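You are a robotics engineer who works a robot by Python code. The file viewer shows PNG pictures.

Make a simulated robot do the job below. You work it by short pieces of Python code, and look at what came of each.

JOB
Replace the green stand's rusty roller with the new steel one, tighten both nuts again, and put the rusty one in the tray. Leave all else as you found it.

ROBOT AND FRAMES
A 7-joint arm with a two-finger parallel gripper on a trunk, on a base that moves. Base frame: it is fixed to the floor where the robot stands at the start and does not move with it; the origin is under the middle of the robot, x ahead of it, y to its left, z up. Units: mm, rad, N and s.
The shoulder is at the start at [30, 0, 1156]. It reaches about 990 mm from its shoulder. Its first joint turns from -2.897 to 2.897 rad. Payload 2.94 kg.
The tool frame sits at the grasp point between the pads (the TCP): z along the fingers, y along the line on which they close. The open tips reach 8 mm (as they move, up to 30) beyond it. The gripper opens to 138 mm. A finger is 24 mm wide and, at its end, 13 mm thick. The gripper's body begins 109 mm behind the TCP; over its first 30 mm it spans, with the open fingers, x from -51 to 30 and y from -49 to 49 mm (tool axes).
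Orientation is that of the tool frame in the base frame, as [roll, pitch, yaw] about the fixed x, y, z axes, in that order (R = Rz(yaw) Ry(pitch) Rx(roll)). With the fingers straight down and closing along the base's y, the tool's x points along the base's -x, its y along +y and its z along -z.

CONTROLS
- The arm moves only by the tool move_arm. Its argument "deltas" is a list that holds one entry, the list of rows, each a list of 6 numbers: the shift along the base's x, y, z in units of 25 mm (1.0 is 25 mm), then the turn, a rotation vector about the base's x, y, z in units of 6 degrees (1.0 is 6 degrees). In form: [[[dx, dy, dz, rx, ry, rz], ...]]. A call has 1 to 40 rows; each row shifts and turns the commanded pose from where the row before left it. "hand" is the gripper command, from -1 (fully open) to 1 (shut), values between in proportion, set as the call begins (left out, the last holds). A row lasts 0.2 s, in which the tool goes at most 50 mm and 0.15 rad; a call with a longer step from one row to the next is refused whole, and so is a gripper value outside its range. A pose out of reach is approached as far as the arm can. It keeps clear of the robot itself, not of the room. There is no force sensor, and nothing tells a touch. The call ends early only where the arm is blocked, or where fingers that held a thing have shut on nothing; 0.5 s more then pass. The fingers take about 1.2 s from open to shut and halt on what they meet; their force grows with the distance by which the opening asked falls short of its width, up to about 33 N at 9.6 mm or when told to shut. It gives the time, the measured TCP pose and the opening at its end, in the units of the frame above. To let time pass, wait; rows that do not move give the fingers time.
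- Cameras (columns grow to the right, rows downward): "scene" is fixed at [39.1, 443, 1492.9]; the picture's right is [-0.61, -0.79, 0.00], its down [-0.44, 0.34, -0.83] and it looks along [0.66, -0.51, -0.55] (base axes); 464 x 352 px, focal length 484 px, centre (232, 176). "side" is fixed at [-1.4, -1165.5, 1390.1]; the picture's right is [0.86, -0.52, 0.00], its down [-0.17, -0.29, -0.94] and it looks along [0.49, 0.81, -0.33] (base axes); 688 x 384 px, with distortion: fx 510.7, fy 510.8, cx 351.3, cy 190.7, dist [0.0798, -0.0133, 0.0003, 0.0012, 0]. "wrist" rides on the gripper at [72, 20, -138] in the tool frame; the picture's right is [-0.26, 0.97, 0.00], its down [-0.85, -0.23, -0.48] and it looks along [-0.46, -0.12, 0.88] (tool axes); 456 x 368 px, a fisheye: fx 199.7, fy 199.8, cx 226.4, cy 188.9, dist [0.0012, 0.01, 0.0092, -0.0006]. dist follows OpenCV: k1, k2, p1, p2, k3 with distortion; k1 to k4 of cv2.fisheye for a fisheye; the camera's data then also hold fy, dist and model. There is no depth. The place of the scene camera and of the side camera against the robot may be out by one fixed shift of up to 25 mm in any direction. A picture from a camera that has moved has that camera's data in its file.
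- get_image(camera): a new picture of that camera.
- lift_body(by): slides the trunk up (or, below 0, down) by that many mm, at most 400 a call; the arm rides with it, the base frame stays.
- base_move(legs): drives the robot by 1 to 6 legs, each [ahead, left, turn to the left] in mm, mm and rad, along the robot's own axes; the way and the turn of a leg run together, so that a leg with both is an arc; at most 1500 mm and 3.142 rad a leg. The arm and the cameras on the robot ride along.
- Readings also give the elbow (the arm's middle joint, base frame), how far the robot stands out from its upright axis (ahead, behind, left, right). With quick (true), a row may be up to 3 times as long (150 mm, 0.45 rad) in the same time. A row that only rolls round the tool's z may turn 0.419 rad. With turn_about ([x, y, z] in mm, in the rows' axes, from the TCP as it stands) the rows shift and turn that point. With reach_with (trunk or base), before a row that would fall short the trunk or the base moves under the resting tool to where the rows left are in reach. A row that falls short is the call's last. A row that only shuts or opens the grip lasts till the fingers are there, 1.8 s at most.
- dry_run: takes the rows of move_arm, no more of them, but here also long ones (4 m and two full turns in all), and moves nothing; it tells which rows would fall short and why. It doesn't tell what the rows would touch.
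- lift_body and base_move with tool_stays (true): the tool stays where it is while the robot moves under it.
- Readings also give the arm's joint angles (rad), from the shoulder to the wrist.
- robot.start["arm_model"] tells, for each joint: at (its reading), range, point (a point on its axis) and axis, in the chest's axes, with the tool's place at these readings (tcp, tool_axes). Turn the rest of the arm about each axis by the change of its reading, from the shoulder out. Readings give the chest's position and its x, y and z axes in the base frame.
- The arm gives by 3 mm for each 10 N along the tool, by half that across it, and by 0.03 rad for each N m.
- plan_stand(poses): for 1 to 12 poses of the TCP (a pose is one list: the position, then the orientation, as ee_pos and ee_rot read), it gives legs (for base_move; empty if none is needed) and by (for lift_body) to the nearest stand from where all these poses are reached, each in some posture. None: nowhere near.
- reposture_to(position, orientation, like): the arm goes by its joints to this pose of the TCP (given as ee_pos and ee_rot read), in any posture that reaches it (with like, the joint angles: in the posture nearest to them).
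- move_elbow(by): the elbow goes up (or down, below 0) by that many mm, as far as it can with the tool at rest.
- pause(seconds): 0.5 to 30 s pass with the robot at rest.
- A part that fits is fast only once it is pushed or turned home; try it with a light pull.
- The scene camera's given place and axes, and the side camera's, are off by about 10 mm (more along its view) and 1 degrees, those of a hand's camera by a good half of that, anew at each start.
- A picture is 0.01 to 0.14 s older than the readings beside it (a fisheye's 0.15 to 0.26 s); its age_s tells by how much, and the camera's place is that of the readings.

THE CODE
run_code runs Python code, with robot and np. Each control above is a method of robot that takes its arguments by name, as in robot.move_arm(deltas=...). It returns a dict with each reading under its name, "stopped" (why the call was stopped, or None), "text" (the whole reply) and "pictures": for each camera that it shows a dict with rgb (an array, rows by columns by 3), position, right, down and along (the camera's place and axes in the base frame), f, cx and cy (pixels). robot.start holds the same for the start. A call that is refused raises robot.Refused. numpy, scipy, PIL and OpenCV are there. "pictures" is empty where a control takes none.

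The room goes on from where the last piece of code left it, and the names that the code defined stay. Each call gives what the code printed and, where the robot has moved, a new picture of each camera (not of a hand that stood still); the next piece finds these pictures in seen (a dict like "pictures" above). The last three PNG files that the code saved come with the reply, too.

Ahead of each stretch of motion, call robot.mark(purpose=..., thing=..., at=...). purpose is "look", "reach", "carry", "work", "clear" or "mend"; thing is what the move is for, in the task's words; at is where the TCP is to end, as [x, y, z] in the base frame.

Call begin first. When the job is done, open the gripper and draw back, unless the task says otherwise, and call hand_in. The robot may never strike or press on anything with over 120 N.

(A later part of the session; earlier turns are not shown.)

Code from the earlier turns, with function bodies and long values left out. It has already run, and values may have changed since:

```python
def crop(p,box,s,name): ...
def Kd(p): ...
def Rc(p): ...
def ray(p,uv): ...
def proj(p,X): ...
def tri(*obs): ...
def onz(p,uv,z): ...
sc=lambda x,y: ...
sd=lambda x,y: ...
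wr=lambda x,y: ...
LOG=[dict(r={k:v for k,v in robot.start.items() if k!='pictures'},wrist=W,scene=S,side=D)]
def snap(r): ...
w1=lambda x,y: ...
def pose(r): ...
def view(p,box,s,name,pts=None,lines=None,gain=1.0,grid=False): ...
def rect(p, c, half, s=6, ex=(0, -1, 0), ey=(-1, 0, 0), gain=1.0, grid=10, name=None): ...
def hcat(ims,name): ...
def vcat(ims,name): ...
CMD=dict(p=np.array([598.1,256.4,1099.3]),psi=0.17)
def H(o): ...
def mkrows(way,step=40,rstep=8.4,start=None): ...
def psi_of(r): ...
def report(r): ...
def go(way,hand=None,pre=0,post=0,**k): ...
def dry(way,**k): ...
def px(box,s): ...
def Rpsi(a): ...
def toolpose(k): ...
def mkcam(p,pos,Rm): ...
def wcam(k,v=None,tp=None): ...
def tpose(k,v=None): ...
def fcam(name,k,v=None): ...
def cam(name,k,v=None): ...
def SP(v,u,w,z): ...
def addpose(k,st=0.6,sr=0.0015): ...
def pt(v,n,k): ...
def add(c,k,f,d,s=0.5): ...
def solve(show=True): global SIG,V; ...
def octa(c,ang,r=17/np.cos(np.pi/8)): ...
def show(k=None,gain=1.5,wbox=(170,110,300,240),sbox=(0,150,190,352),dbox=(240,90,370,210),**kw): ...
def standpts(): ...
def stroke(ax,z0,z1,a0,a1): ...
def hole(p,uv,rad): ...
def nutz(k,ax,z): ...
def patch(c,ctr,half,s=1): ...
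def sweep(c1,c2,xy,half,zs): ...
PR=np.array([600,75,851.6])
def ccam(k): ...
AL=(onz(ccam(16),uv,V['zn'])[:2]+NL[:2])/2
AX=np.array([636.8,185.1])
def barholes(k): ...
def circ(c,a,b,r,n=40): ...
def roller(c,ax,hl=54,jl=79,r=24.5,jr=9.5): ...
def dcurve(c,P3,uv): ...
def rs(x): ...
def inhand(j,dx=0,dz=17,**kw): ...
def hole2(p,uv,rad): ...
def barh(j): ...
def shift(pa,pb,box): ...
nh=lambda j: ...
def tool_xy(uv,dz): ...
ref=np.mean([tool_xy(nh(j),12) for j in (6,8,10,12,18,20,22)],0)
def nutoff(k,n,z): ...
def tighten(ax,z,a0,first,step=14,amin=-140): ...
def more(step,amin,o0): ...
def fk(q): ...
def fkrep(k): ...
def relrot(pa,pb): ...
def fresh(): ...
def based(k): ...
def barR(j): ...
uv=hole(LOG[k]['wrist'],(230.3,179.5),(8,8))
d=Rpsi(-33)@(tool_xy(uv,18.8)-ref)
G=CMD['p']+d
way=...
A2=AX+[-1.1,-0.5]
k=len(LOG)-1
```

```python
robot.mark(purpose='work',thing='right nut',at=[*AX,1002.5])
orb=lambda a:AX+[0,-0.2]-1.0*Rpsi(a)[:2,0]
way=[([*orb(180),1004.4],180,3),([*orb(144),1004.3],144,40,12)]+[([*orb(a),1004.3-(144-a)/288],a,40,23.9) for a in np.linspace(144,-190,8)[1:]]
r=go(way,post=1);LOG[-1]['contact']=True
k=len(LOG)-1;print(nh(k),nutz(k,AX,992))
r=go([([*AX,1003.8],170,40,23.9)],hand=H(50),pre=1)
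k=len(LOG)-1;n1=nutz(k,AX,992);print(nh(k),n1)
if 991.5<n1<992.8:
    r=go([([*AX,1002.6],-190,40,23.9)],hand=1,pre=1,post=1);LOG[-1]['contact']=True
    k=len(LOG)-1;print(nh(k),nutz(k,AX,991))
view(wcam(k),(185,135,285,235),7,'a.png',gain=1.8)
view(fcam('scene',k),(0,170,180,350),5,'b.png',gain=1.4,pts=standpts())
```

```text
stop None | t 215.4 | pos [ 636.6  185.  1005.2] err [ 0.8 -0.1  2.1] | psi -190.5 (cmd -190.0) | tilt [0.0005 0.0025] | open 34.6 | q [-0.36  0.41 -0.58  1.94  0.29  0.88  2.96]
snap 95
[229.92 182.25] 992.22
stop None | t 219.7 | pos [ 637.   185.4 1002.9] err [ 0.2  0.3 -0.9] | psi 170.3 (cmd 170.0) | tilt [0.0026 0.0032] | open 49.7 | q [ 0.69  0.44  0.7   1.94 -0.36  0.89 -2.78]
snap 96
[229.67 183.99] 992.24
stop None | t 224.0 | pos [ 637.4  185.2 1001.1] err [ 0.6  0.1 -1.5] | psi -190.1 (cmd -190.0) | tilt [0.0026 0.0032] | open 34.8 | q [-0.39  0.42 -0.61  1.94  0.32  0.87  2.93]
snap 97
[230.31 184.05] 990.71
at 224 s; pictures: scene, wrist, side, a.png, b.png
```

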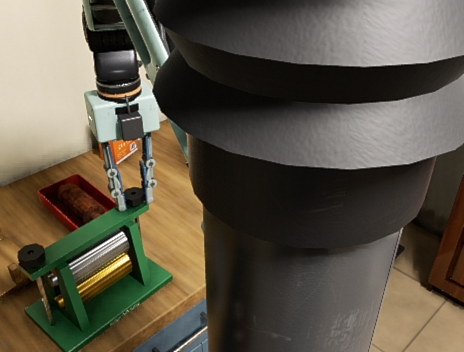

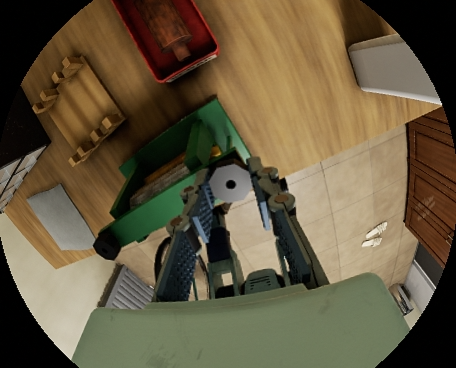

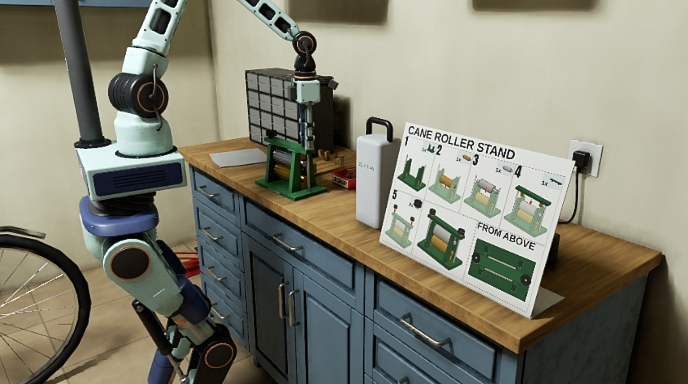

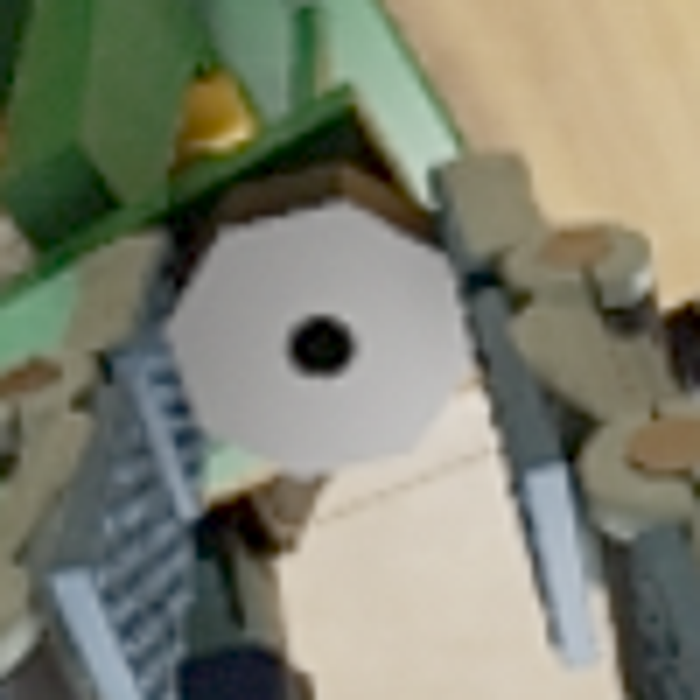

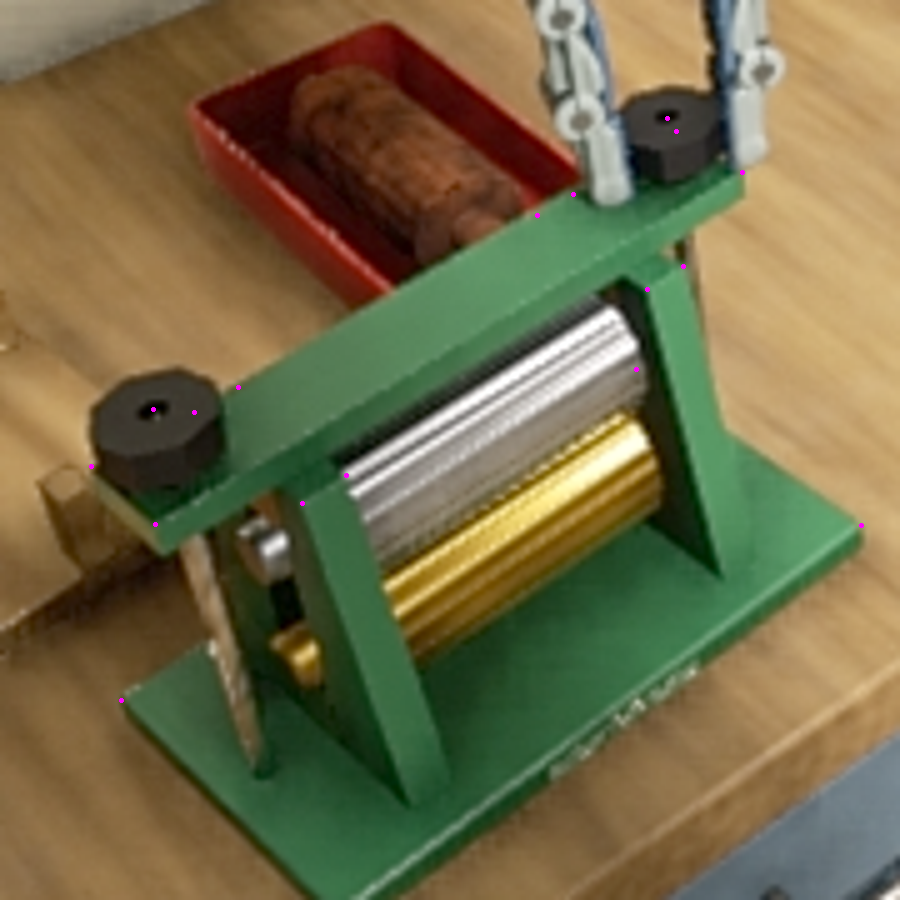

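```python
def based(k):
    return [shift(LOG[1]['scene'],LOG[k]['scene'],(20,300,45,325))[0]]
robot.mark(purpose='work',thing='right nut',at=[*AX,1002])
r=go([([*AX,1003.2],170,40,23.9)],hand=H(50),pre=1)
k=len(LOG)-1;print(nh(k),nutz(k,AX,991))
r=go([([*AX,1002.2],-125,40,23.9)],hand=1,pre=1);LOG[-1]['contact']=True
k=len(LOG)-1;print(based(k))
if psi_of(r)-CMD['psi']<0.9 and r['opening']<35.8 and np.abs(based(k)).max()<0.3:
    r=go([([*AX,1002.2],10,40,23.9)],hand=H(50),pre=1)
    r=go([([*AX,1002.1],-26,40,12)],hand=1,pre=1);LOG[-1]['contact']=True
    k=len(LOG)-1;print(based(k))
    if psi_of(r)-CMD['psi']<0.9 and r['opening']<35.8 and np.abs(based(k)).max()<0.3:
        r=more(10,-90,r['opening'])
k=len(LOG)-1;print(nutz(k,AX,990),nutz(k,AL,990),barR(k))
view(wcam(k),(185,135,285,235),7,'a.png',gain=1.8)
view(fcam('scene',k),(0,170,180,350),5,'b.png',gain=1.4,pts=standpts())
```

```text
stop None | t 228.1 | pos [ 636.8  186.9 1001.8] err [ 0.   1.8 -1.4] | psi 170.1 (cmd 170.0) | tilt [ 0.0002 -0.0047] | open 49.7 | q [ 0.68  0.44  0.69  1.94 -0.37  0.89 -2.76]
snap 98
[230.63 183.91] 990.62
stop None | t 231.8 | pos [ 636.9  184.6 1000.3] err [ 0.1 -0.5 -1.9] | psi -125.1 (cmd -125.0) | tilt [ 0.0035 -0.0012] | open 34.8 | q [-0.2   0.38 -0.38  1.94  0.18  0.85  1.91]
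snap 99
[array([0.  , 0.02])]
stop None | t 233.8 | pos [ 638.   185.6 1001.3] err [ 1.2  0.5 -0.9] | psi 10.1 (cmd 10.0) | tilt [0.0027 0.0021] | open 49.7 | q [ 0.19  0.36  0.09  1.94 -0.04  0.84 -0.26]
snap 100
stop None | t 235.4 | pos [ 638.   185.3 1001.1] err [ 1.2  0.2 -1. ] | psi -26.0 (cmd -26.0) | tilt [0.0056 0.0001] | open 34.7 | q [ 0.08  0.36 -0.04  1.94  0.02  0.83  0.33]
snap 101
[array([0.16, 0.08])]
stop None | t 236.0 | pos [ 637.9  185.2 1001.1] err [ 1.1  0.1 -1. ] | psi -36.1 (cmd -36.0) | tilt [0.004  0.0003] | open 34.7 | q [ 0.05  0.36 -0.08  1.94  0.04  0.84  0.49]
snap 102
   lag -0.13 open 34.7 base 0.10
stop None | t 236.5 | pos [ 637.9  185.2 1001.1] err [ 1.1  0.1 -0.9] | psi -45.8 (cmd -46.0) | tilt [ 0.004  -0.0003] | open 34.7 | q [ 0.02  0.36 -0.11  1.94  0.05  0.84  0.65]
snap 103
   lag 0.19 open 34.7 base 0.17
stop None | t 237.0 | pos [ 637.8  185.1 1001. ] err [ 1.  0. -1.] | psi -55.7 (cmd -56.0) | tilt [ 0.0044 -0.0018] | open 34.7 | q [-0.01  0.36 -0.14  1.94  0.07  0.84  0.8 ]
snap 104
   lag 0.28 open 34.7 base 0.08
stop None | t 237.5 | pos [ 637.7  185.1 1001. ] err [ 0.9  0.  -1. ] | psi -65.4 (cmd -66.0) | tilt [ 0.0023 -0.0012] | open 34.7 | q [-0.04  0.37 -0.18  1.94  0.08  0.84  0.96]
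snap 105
   lag 0.65 open 34.7 base 0.12
stop None | t 238.0 | pos [ 637.6  185.1 1001. ] err [ 0.8  0.  -0.9] | psi -74.9 (cmd -76.0) | tilt [ 0.0035 -0.0032] | open 34.7 | q [-0.06  0.37 -0.21  1.94  0.1   0.84  1.11]
snap 106
   lag 1.14 open 34.7 base 0.10
991.01 989.59 (array([-6.96,  4.4 ]), np.float64(-7.24), array([-3.54, -3.11]))
at 238 s; pictures: scene, wrist, side, a.png, b.png
```

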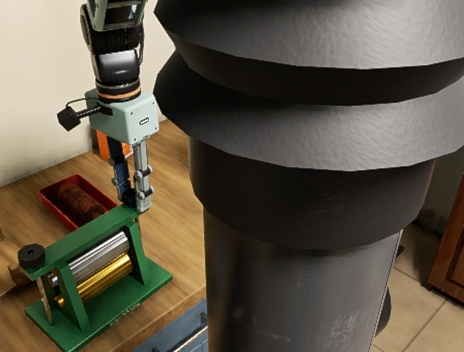

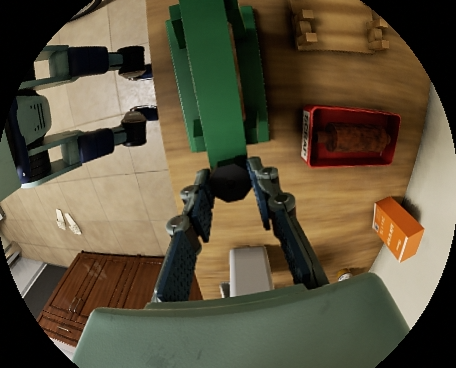

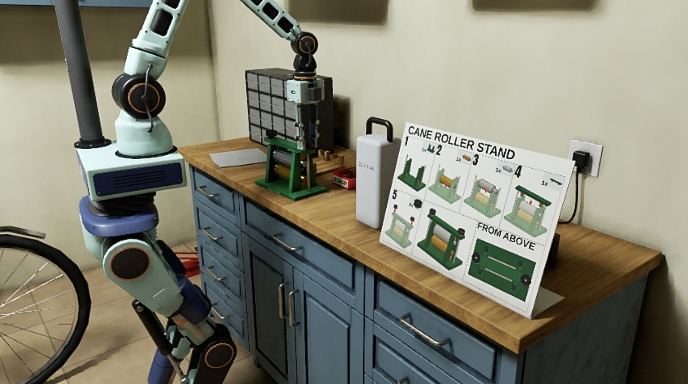

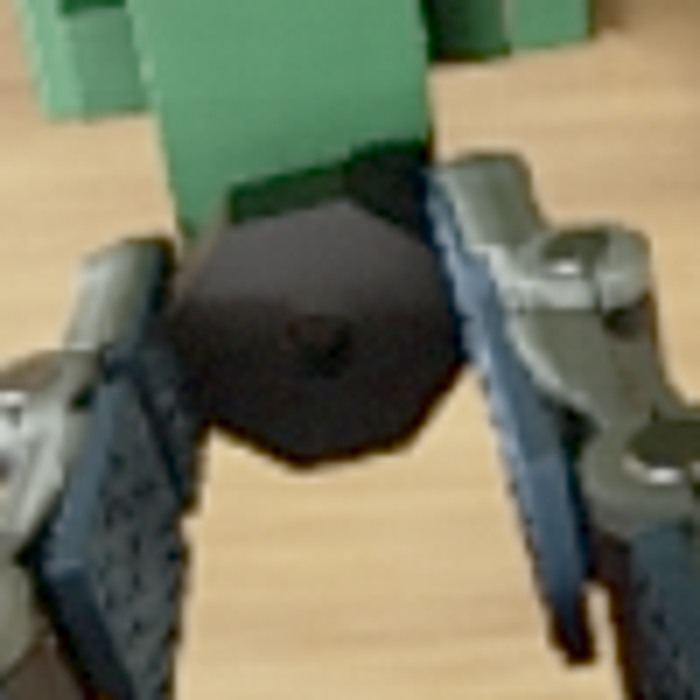

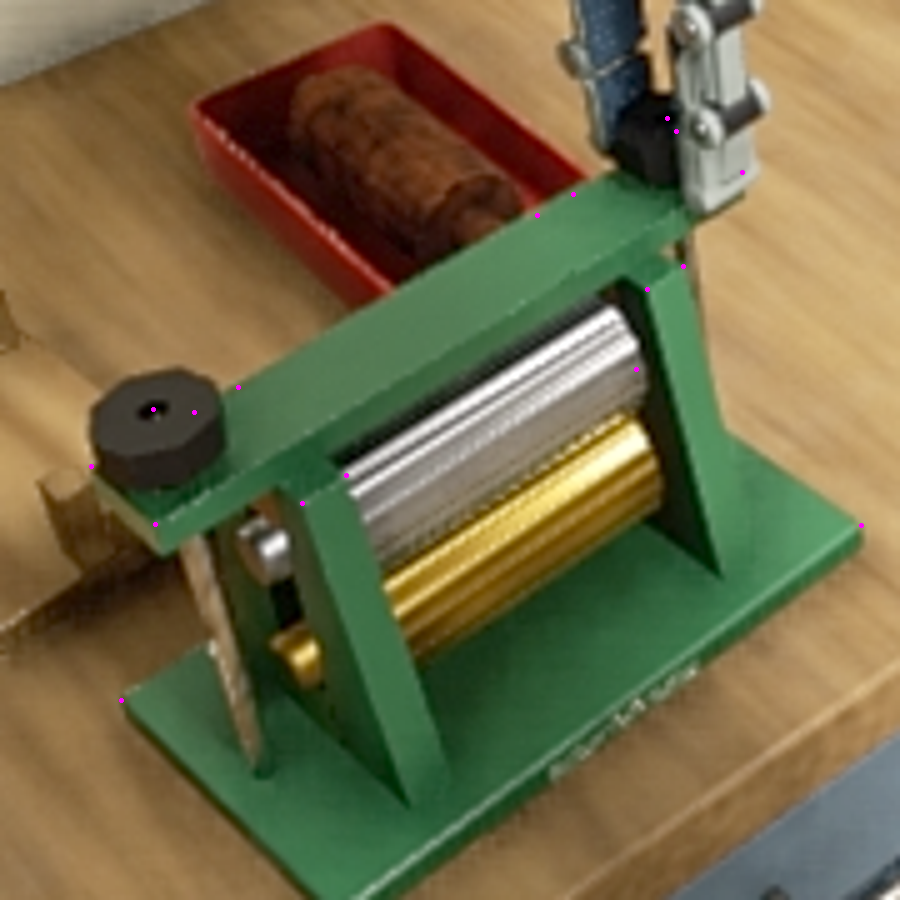

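```python
r=go([(CMD['p'],-83,40,3.5)],post=3);LOG[-1]['contact']=True
ka=len(LOG)-1;print('lag',psi_of(r)-CMD['psi'],based(ka))
robot.mark(purpose='clear',thing='right nut',at=[*AX,1035])
r=go([(CMD['p'],-83)],hand=H(54),post=2);kb=len(LOG)-1
print(relrot(LOG[ka]['wrist'],LOG[kb]['wrist']))
hcat([view(wcam(j),(195,145,270,220),8,None,gain=1.8) for j in (ka,kb)],'a.png')
view(fcam('scene',kb),(0,170,180,350),5,'b.png',gain=1.4,pts=standpts())
hcat([rect(fcam('scene',j),[*AL,989.7],28,8,gain=2.0) for j in (1,91,kb)],'c.png')
```

```text
stop None | t 239.0 | pos [ 637.6  185.2 1001. ] err [ 0.8  0.1 -0.9] | psi -82.0 (cmd -83.0) | tilt [-0.0014 -0.0012] | open 35.3 | q [-0.05  0.37 -0.2   1.94  0.09  0.84  1.24]
snap 107
lag 0.9756917149799165 [array([0.15, 0.06])]
stop None | t 240.2 | pos [ 637.6  185.2 1001. ] err [ 0.8  0.1 -0.9] | psi -82.9 (cmd -83.0) | tilt [ 0.0018 -0.0018] | open 53.6 | q [-0.06  0.37 -0.2   1.94  0.09  0.84  1.26]
snap 108
(array([-0.122,  0.014, -1.188]), array([-0.47, -0.31,  0.09]))
at 240 s; pictures: scene, wrist, side, a.png, b.png, c.png
```

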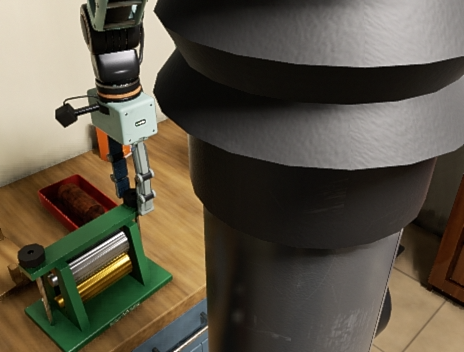

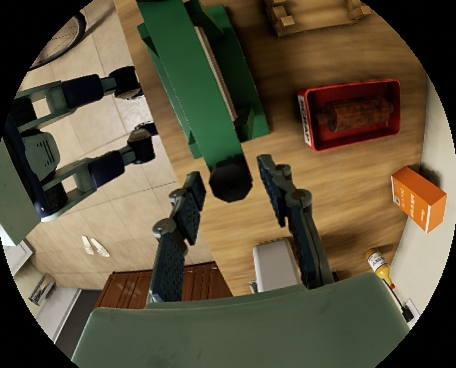

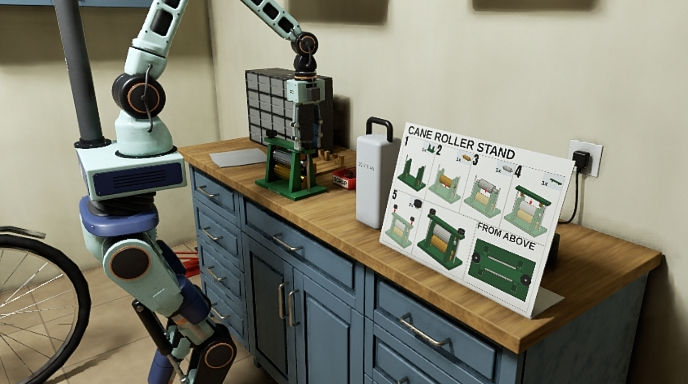

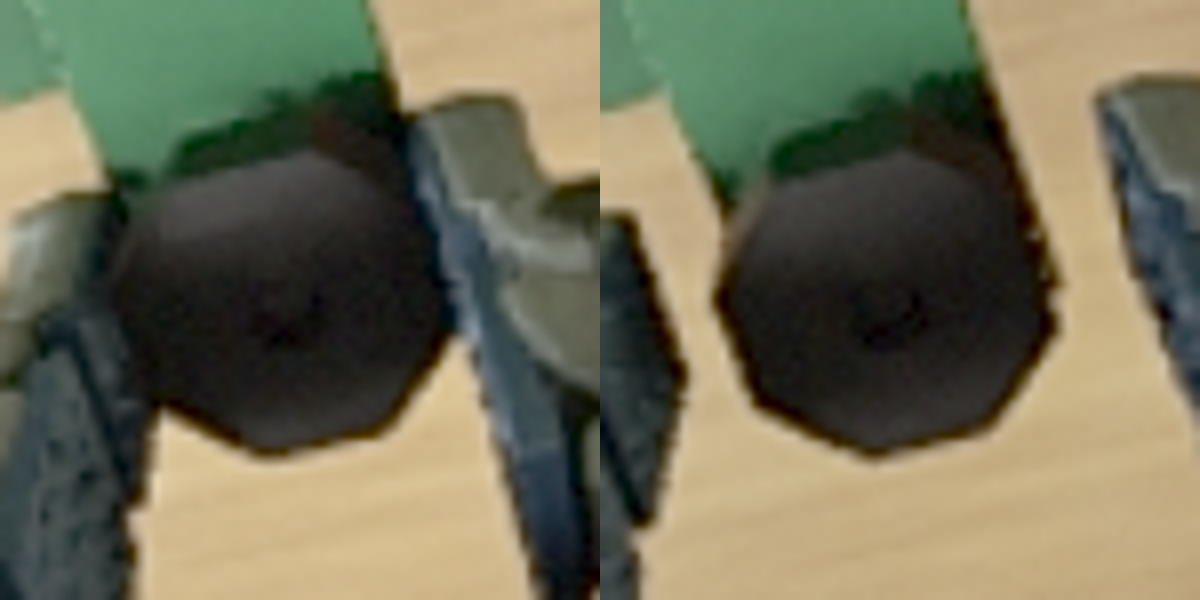

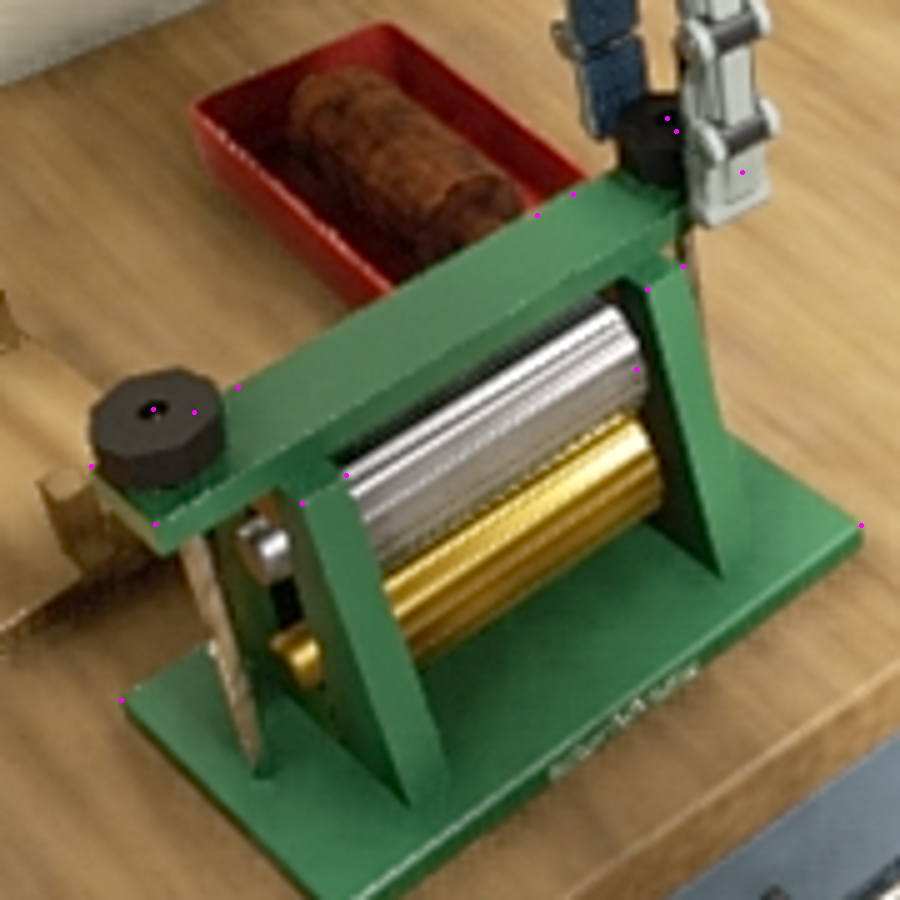

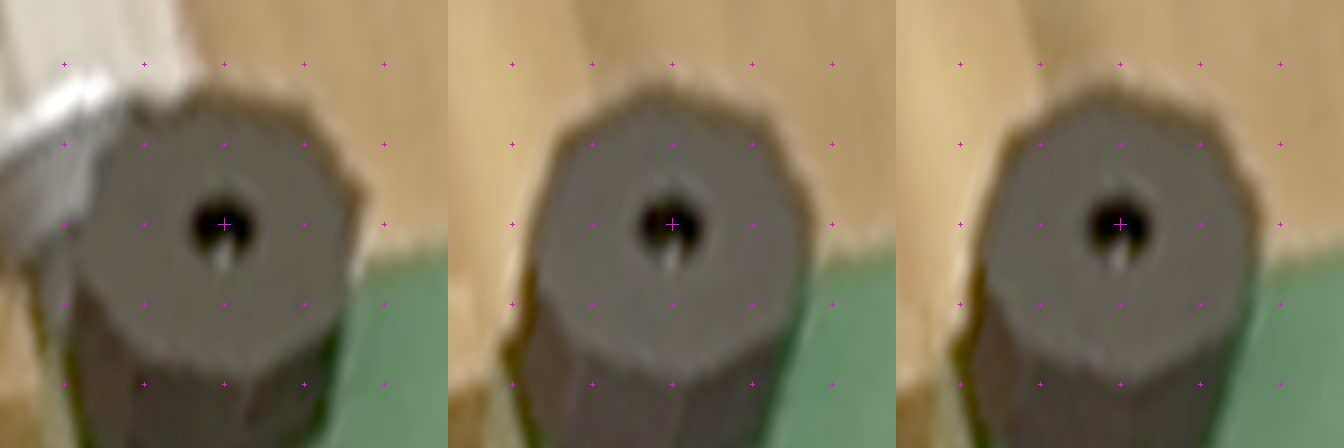

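```python
robot.mark(purpose='reach',thing='left nut',at=[*AL,1002])
r=go([([*AX,1036],-83,18),([632,205,1048],-80),([602,350,1048],-65),([*AL,1036],-62),([*AL,1002],-62,12)],post=2)
k=len(LOG)-1;print(nh(k),tool_xy(nh(k),12)-ref)
robot.mark(purpose='work',thing='left nut',at=[*AL,1002])
r=go([([*AL,1002],-69,40,3.5)],hand=1,pre=1,post=2);LOG[-1]['contact']=True
k=len(LOG)-1;print('lag',psi_of(r)-CMD['psi'],fkrep(k)[1],based(k))
hcat([view(wcam(j),(195,145,270,220),8,None,gain=1.8) for j in (k-1,k)],'a.png')
view(fcam('scene',k),(0,170,180,350),5,'b.png',gain=1.4,pts=standpts())
```

```text
stop None | t 242.9 | pos [ 597.7  368.1 1000.5] err [ 0.1 -0.7 -1.5] | psi -61.9 (cmd -62.0) | tilt [-0.0009 -0.0016] | open 53.6 | q [-0.35  0.32 -0.03  2.01  0.01  0.82  1.4 ]
snap 109
[229.47 186.98] [-2.92196965e+00 -1.62733176e+00 -3.19744231e-14]
stop None | t 244.5 | pos [ 597.4  368.1 1000.4] err [-0.2 -0.7 -1.6] | psi -68.6 (cmd -69.0) | tilt [-0.0031  0.0009] | open 34.7 | q [-0.36  0.32 -0.05  2.    0.02  0.82  1.5 ]
snap 110
lag 0.44058824962959875 0.48281666142884205 [array([0.02, 0.01])]
at 245 s; pictures: scene, wrist, side, a.png, b.png
```

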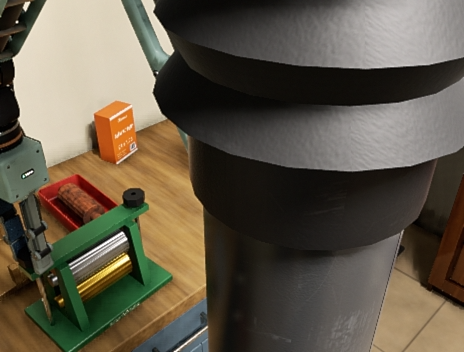

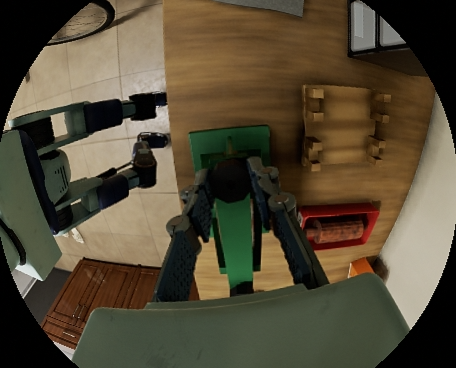

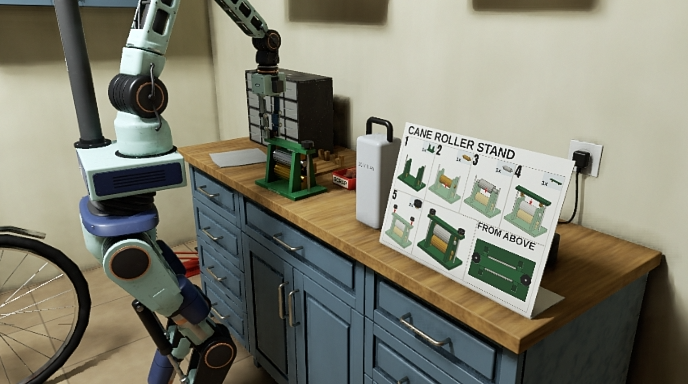

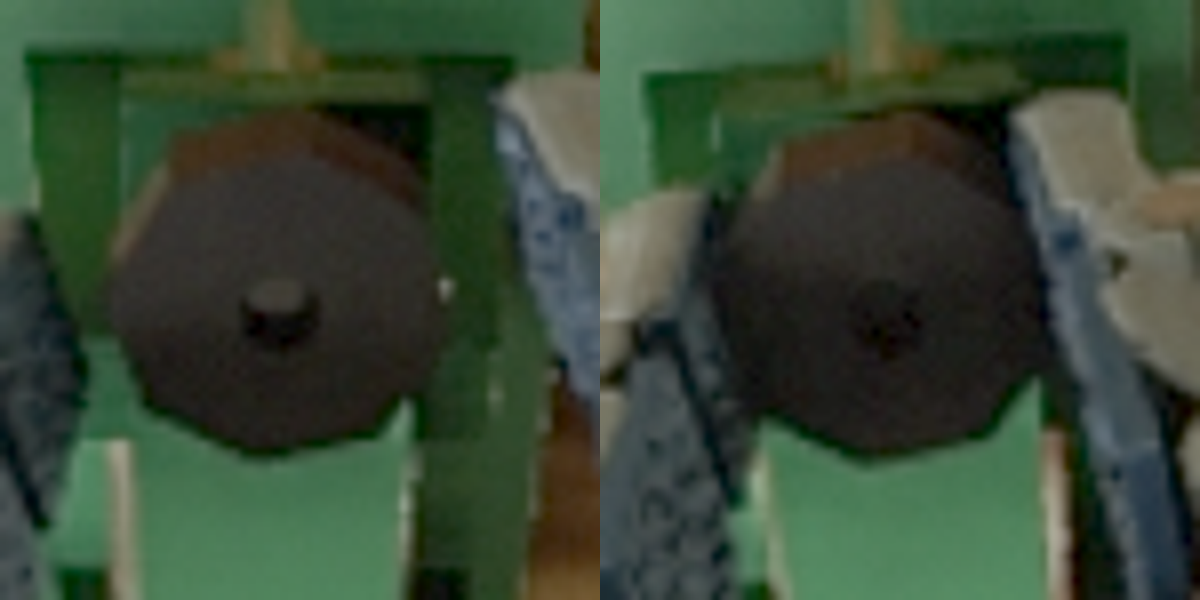

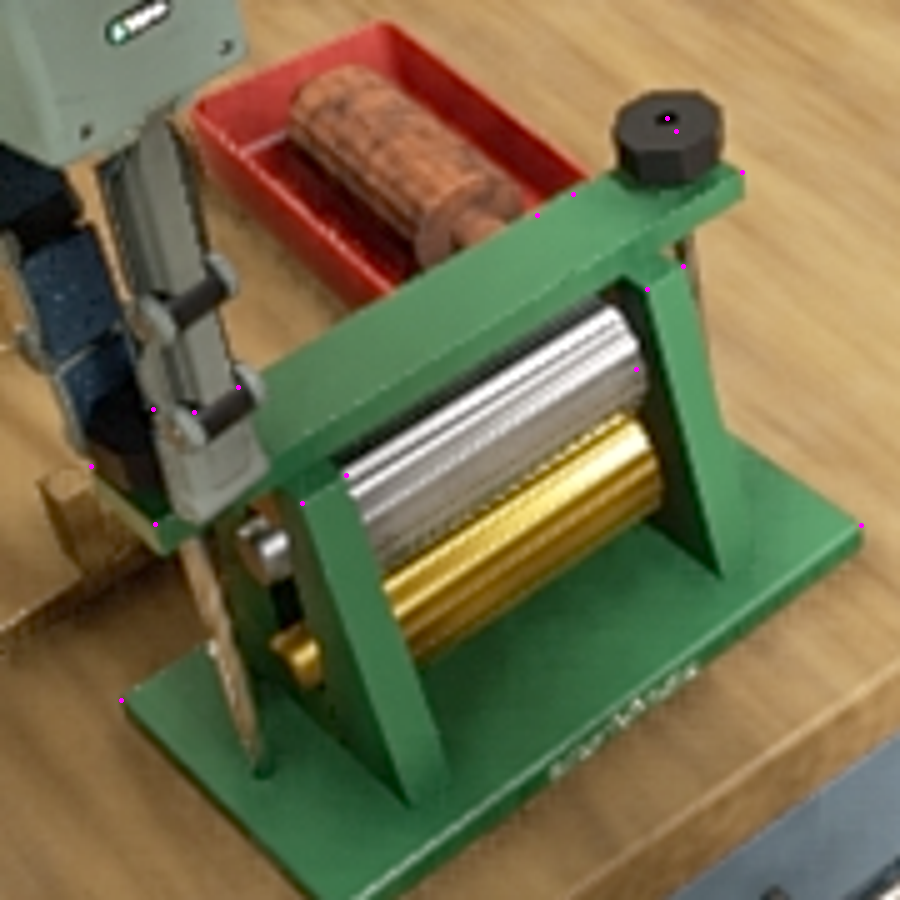

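```python
for i in range(5):
    r=go([(CMD['p'],CMD['psi']-7,40,3.5)],post=2);LOG[-1]['contact']=True
    k=len(LOG)-1;lag=psi_of(r)-CMD['psi'];b=np.abs(based(k)).max();print('lag',lag,fkrep(k)[1],b)
    if r['stopped'] or r['opening']>35.15 or lag>1.35 or b>0.4: break
hcat([view(wcam(j),(195,145,270,220),8,None,gain=1.8) for j in (110,k)],'a.png')
view(fcam('scene',k),(0,170,180,350),5,'b.png',gain=1.4,pts=standpts())
```

```text
stop None | t 245.4 | pos [ 597.4  368.  1000.4] err [-0.2 -0.8 -1.6] | psi -75.7 (cmd -76.0) | tilt [-0.0028  0.0003] | open 34.7 | q [-0.38  0.32 -0.07  2.    0.04  0.82  1.61]
snap 111
lag 0.33576304173942617 0.4121410257591265 0.02
stop None | t 246.3 | pos [ 597.4  368.  1000.4] err [-0.2 -0.8 -1.6] | psi -82.3 (cmd -83.0) | tilt [-0.0028  0.0016] | open 34.7 | q [-0.4   0.32 -0.1   2.01  0.04  0.82  1.72]
snap 112
lag 0.6896011664898651 0.7056971236195864 0.03
stop None | t 247.2 | pos [ 597.4  368.  1000.4] err [-0.2 -0.8 -1.6] | psi -88.8 (cmd -90.0) | tilt [-0.0016  0.002 ] | open 34.7 | q [-0.42  0.32 -0.12  2.01  0.05  0.82  1.83]
snap 113
lag 1.1577677100044639 1.156333684300904 0.02
stop None | t 248.1 | pos [ 597.5  367.8 1000.3] err [-0.1 -1.  -1.7] | psi -95.4 (cmd -97.0) | tilt [-0.0025  0.0012] | open 35.0 | q [-0.44  0.32 -0.14  2.01  0.06  0.82  1.93]
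snap 114
lag 1.5687191097260325 1.598464535109855 0.02
at 248 s; pictures: scene, wrist, side, a.png, b.png
```

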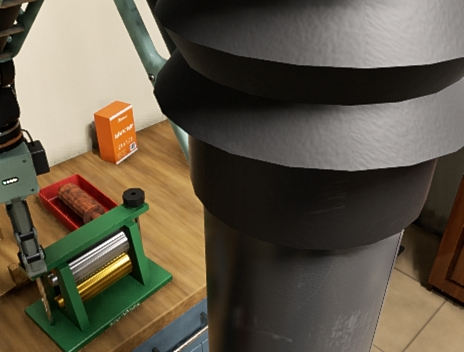

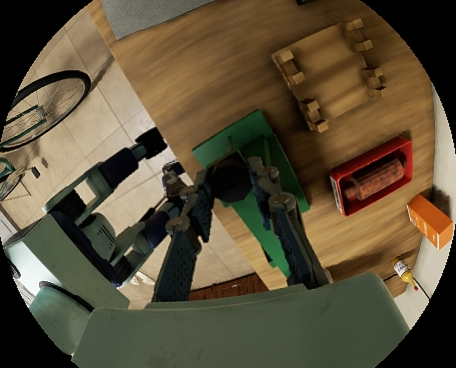

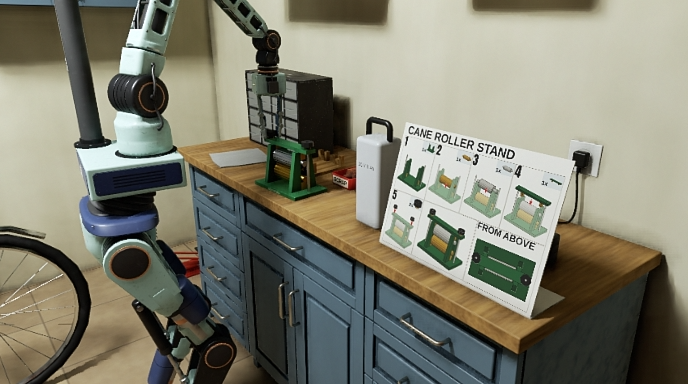

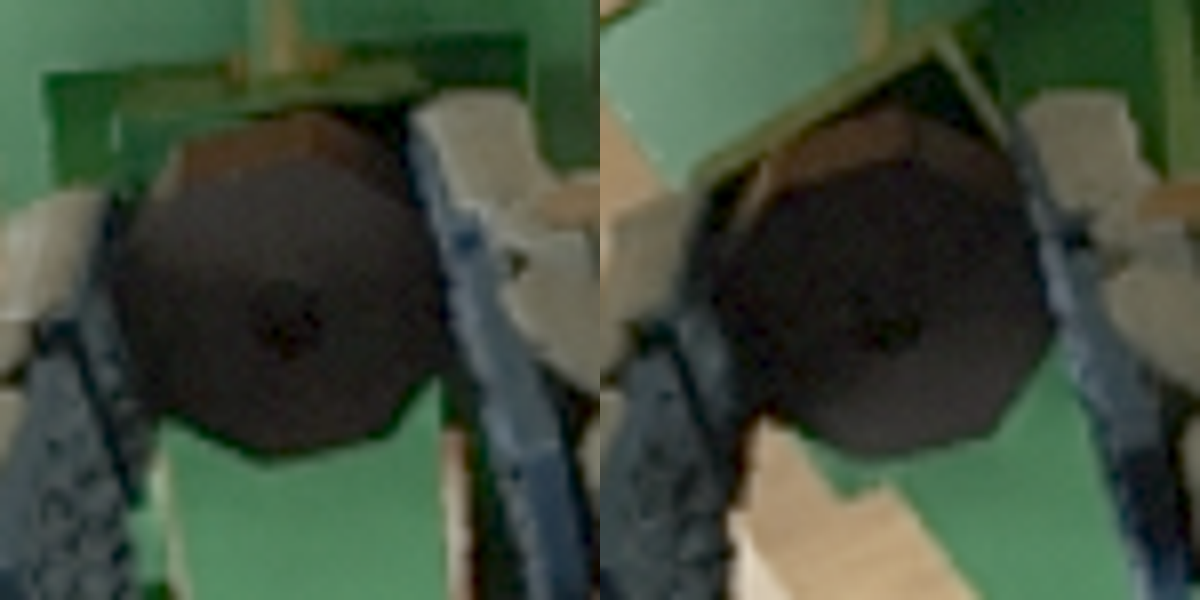

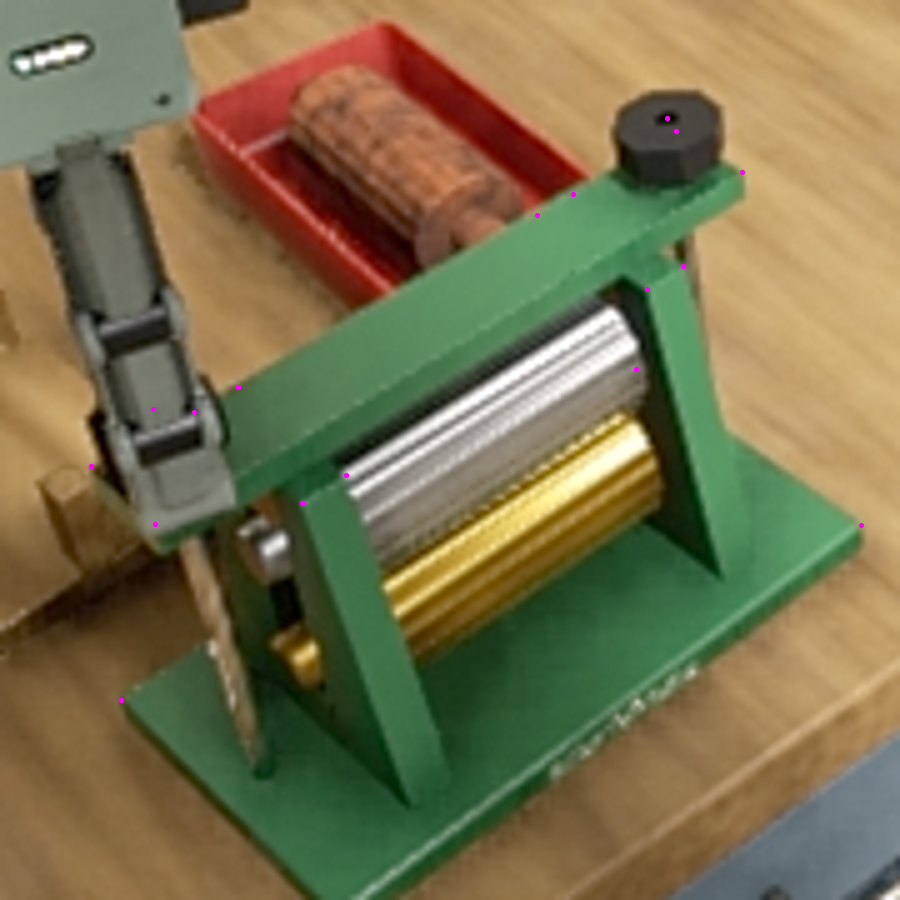

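```python
robot.mark(purpose='clear',thing='left nut',at=[540,345,1130])
r=go([([*AL,1040],-97,20),([585,364,1085],-92),([540,345,1130],-80)],hand=-1,pre=1,post=4)
k=len(LOG)-1
print('nut heights',[(nutz(j,AX,990),nutz(j,AL,990)) for j in (1,k)],based(k))
hcat([view(fcam('scene',j),(0,160,185,352),4,None,gain=1.3) for j in (1,k)],'a.png')
vcat([view(fcam('side',j),(170,60,670,330),2,None,gain=1.2) for j in (1,k)],'b.png')
view(wcam(k),(150,90,380,300),4,'c.png',gain=1.4)
```

```text
stop None | t 251.5 | pos [ 541.   343.7 1129.2] err [ 1.  -1.3 -0.8] | psi -80.1 (cmd -80.0) | tilt [-0.0004 -0.0011] | open 137.7 | q [-0.44 -0.01 -0.13  2.02 -0.    1.14  1.71]
snap 115
nut heights [(np.float64(989.89), np.float64(989.59)), (np.float64(989.81), np.float64(989.57))] [array([-0.  , -0.05])]
at 252 s; pictures: scene, wrist, side, a.png, b.png, c.png
```

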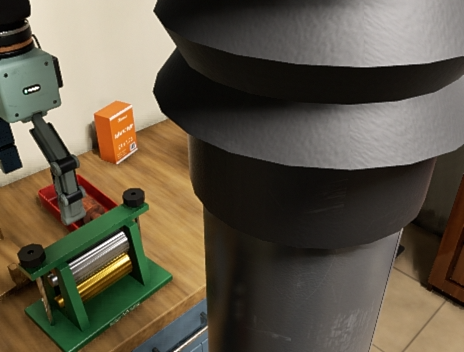

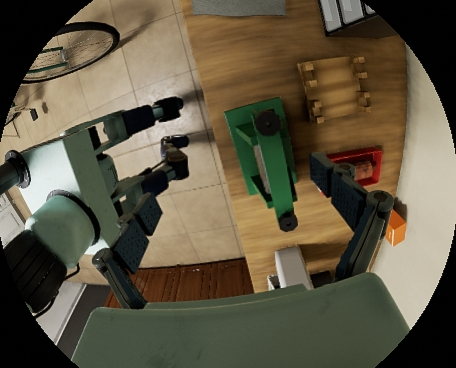

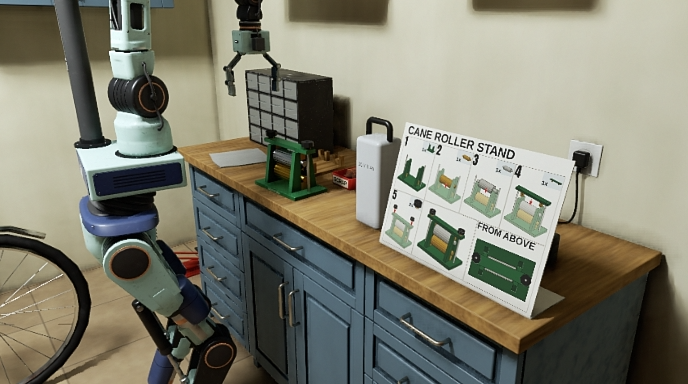

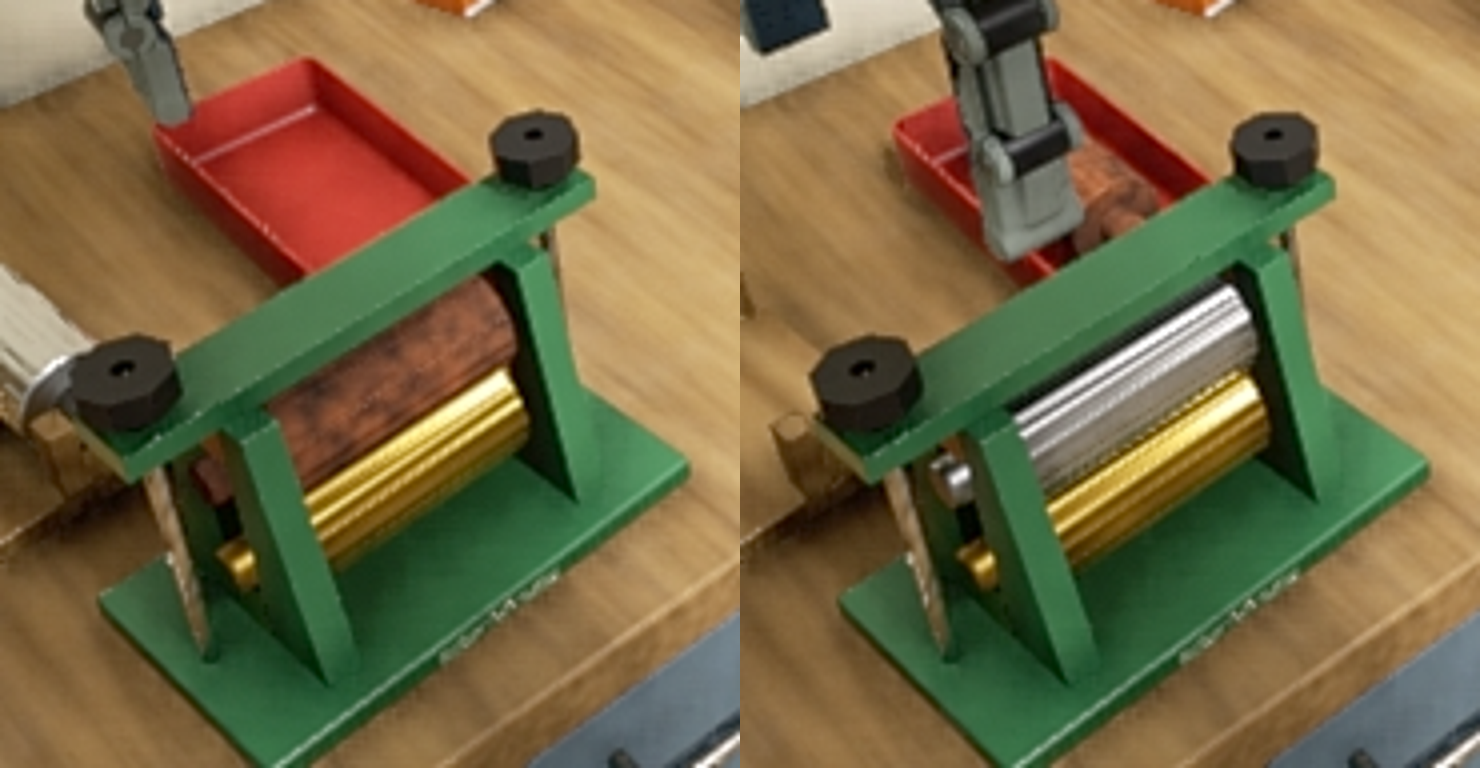

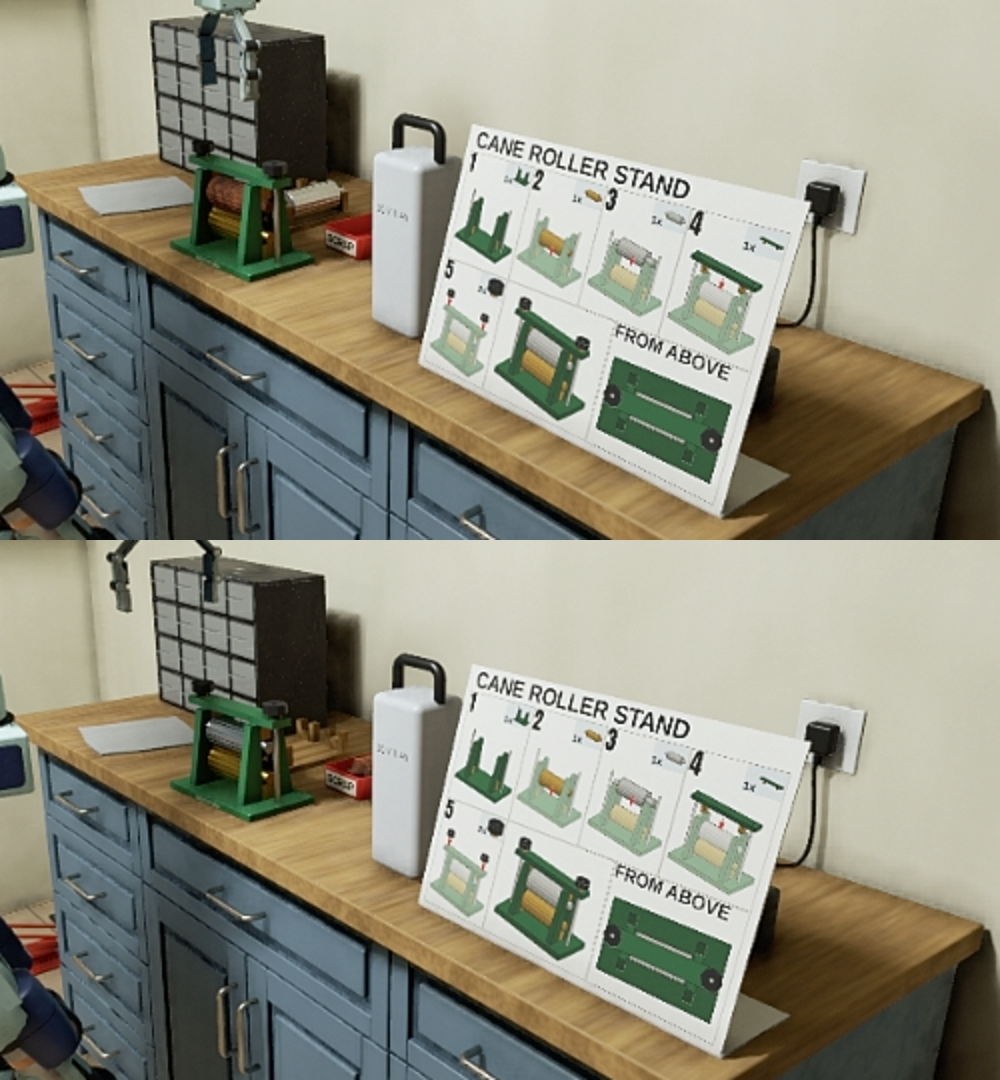

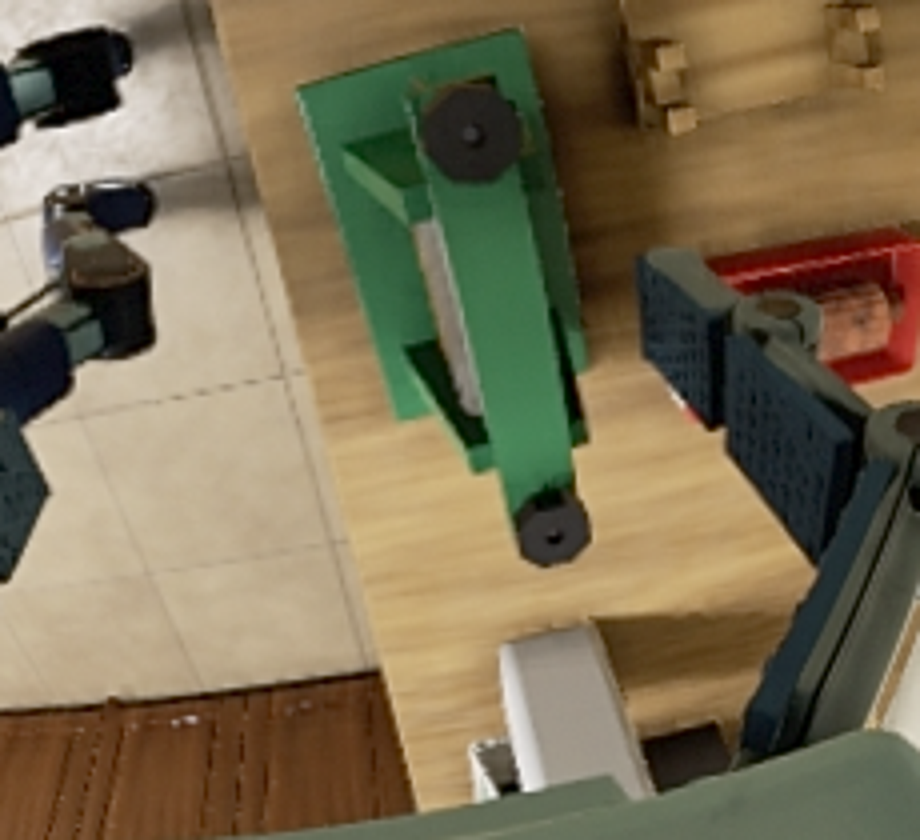

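Request:
hand_in()

```text
Handed in.
```

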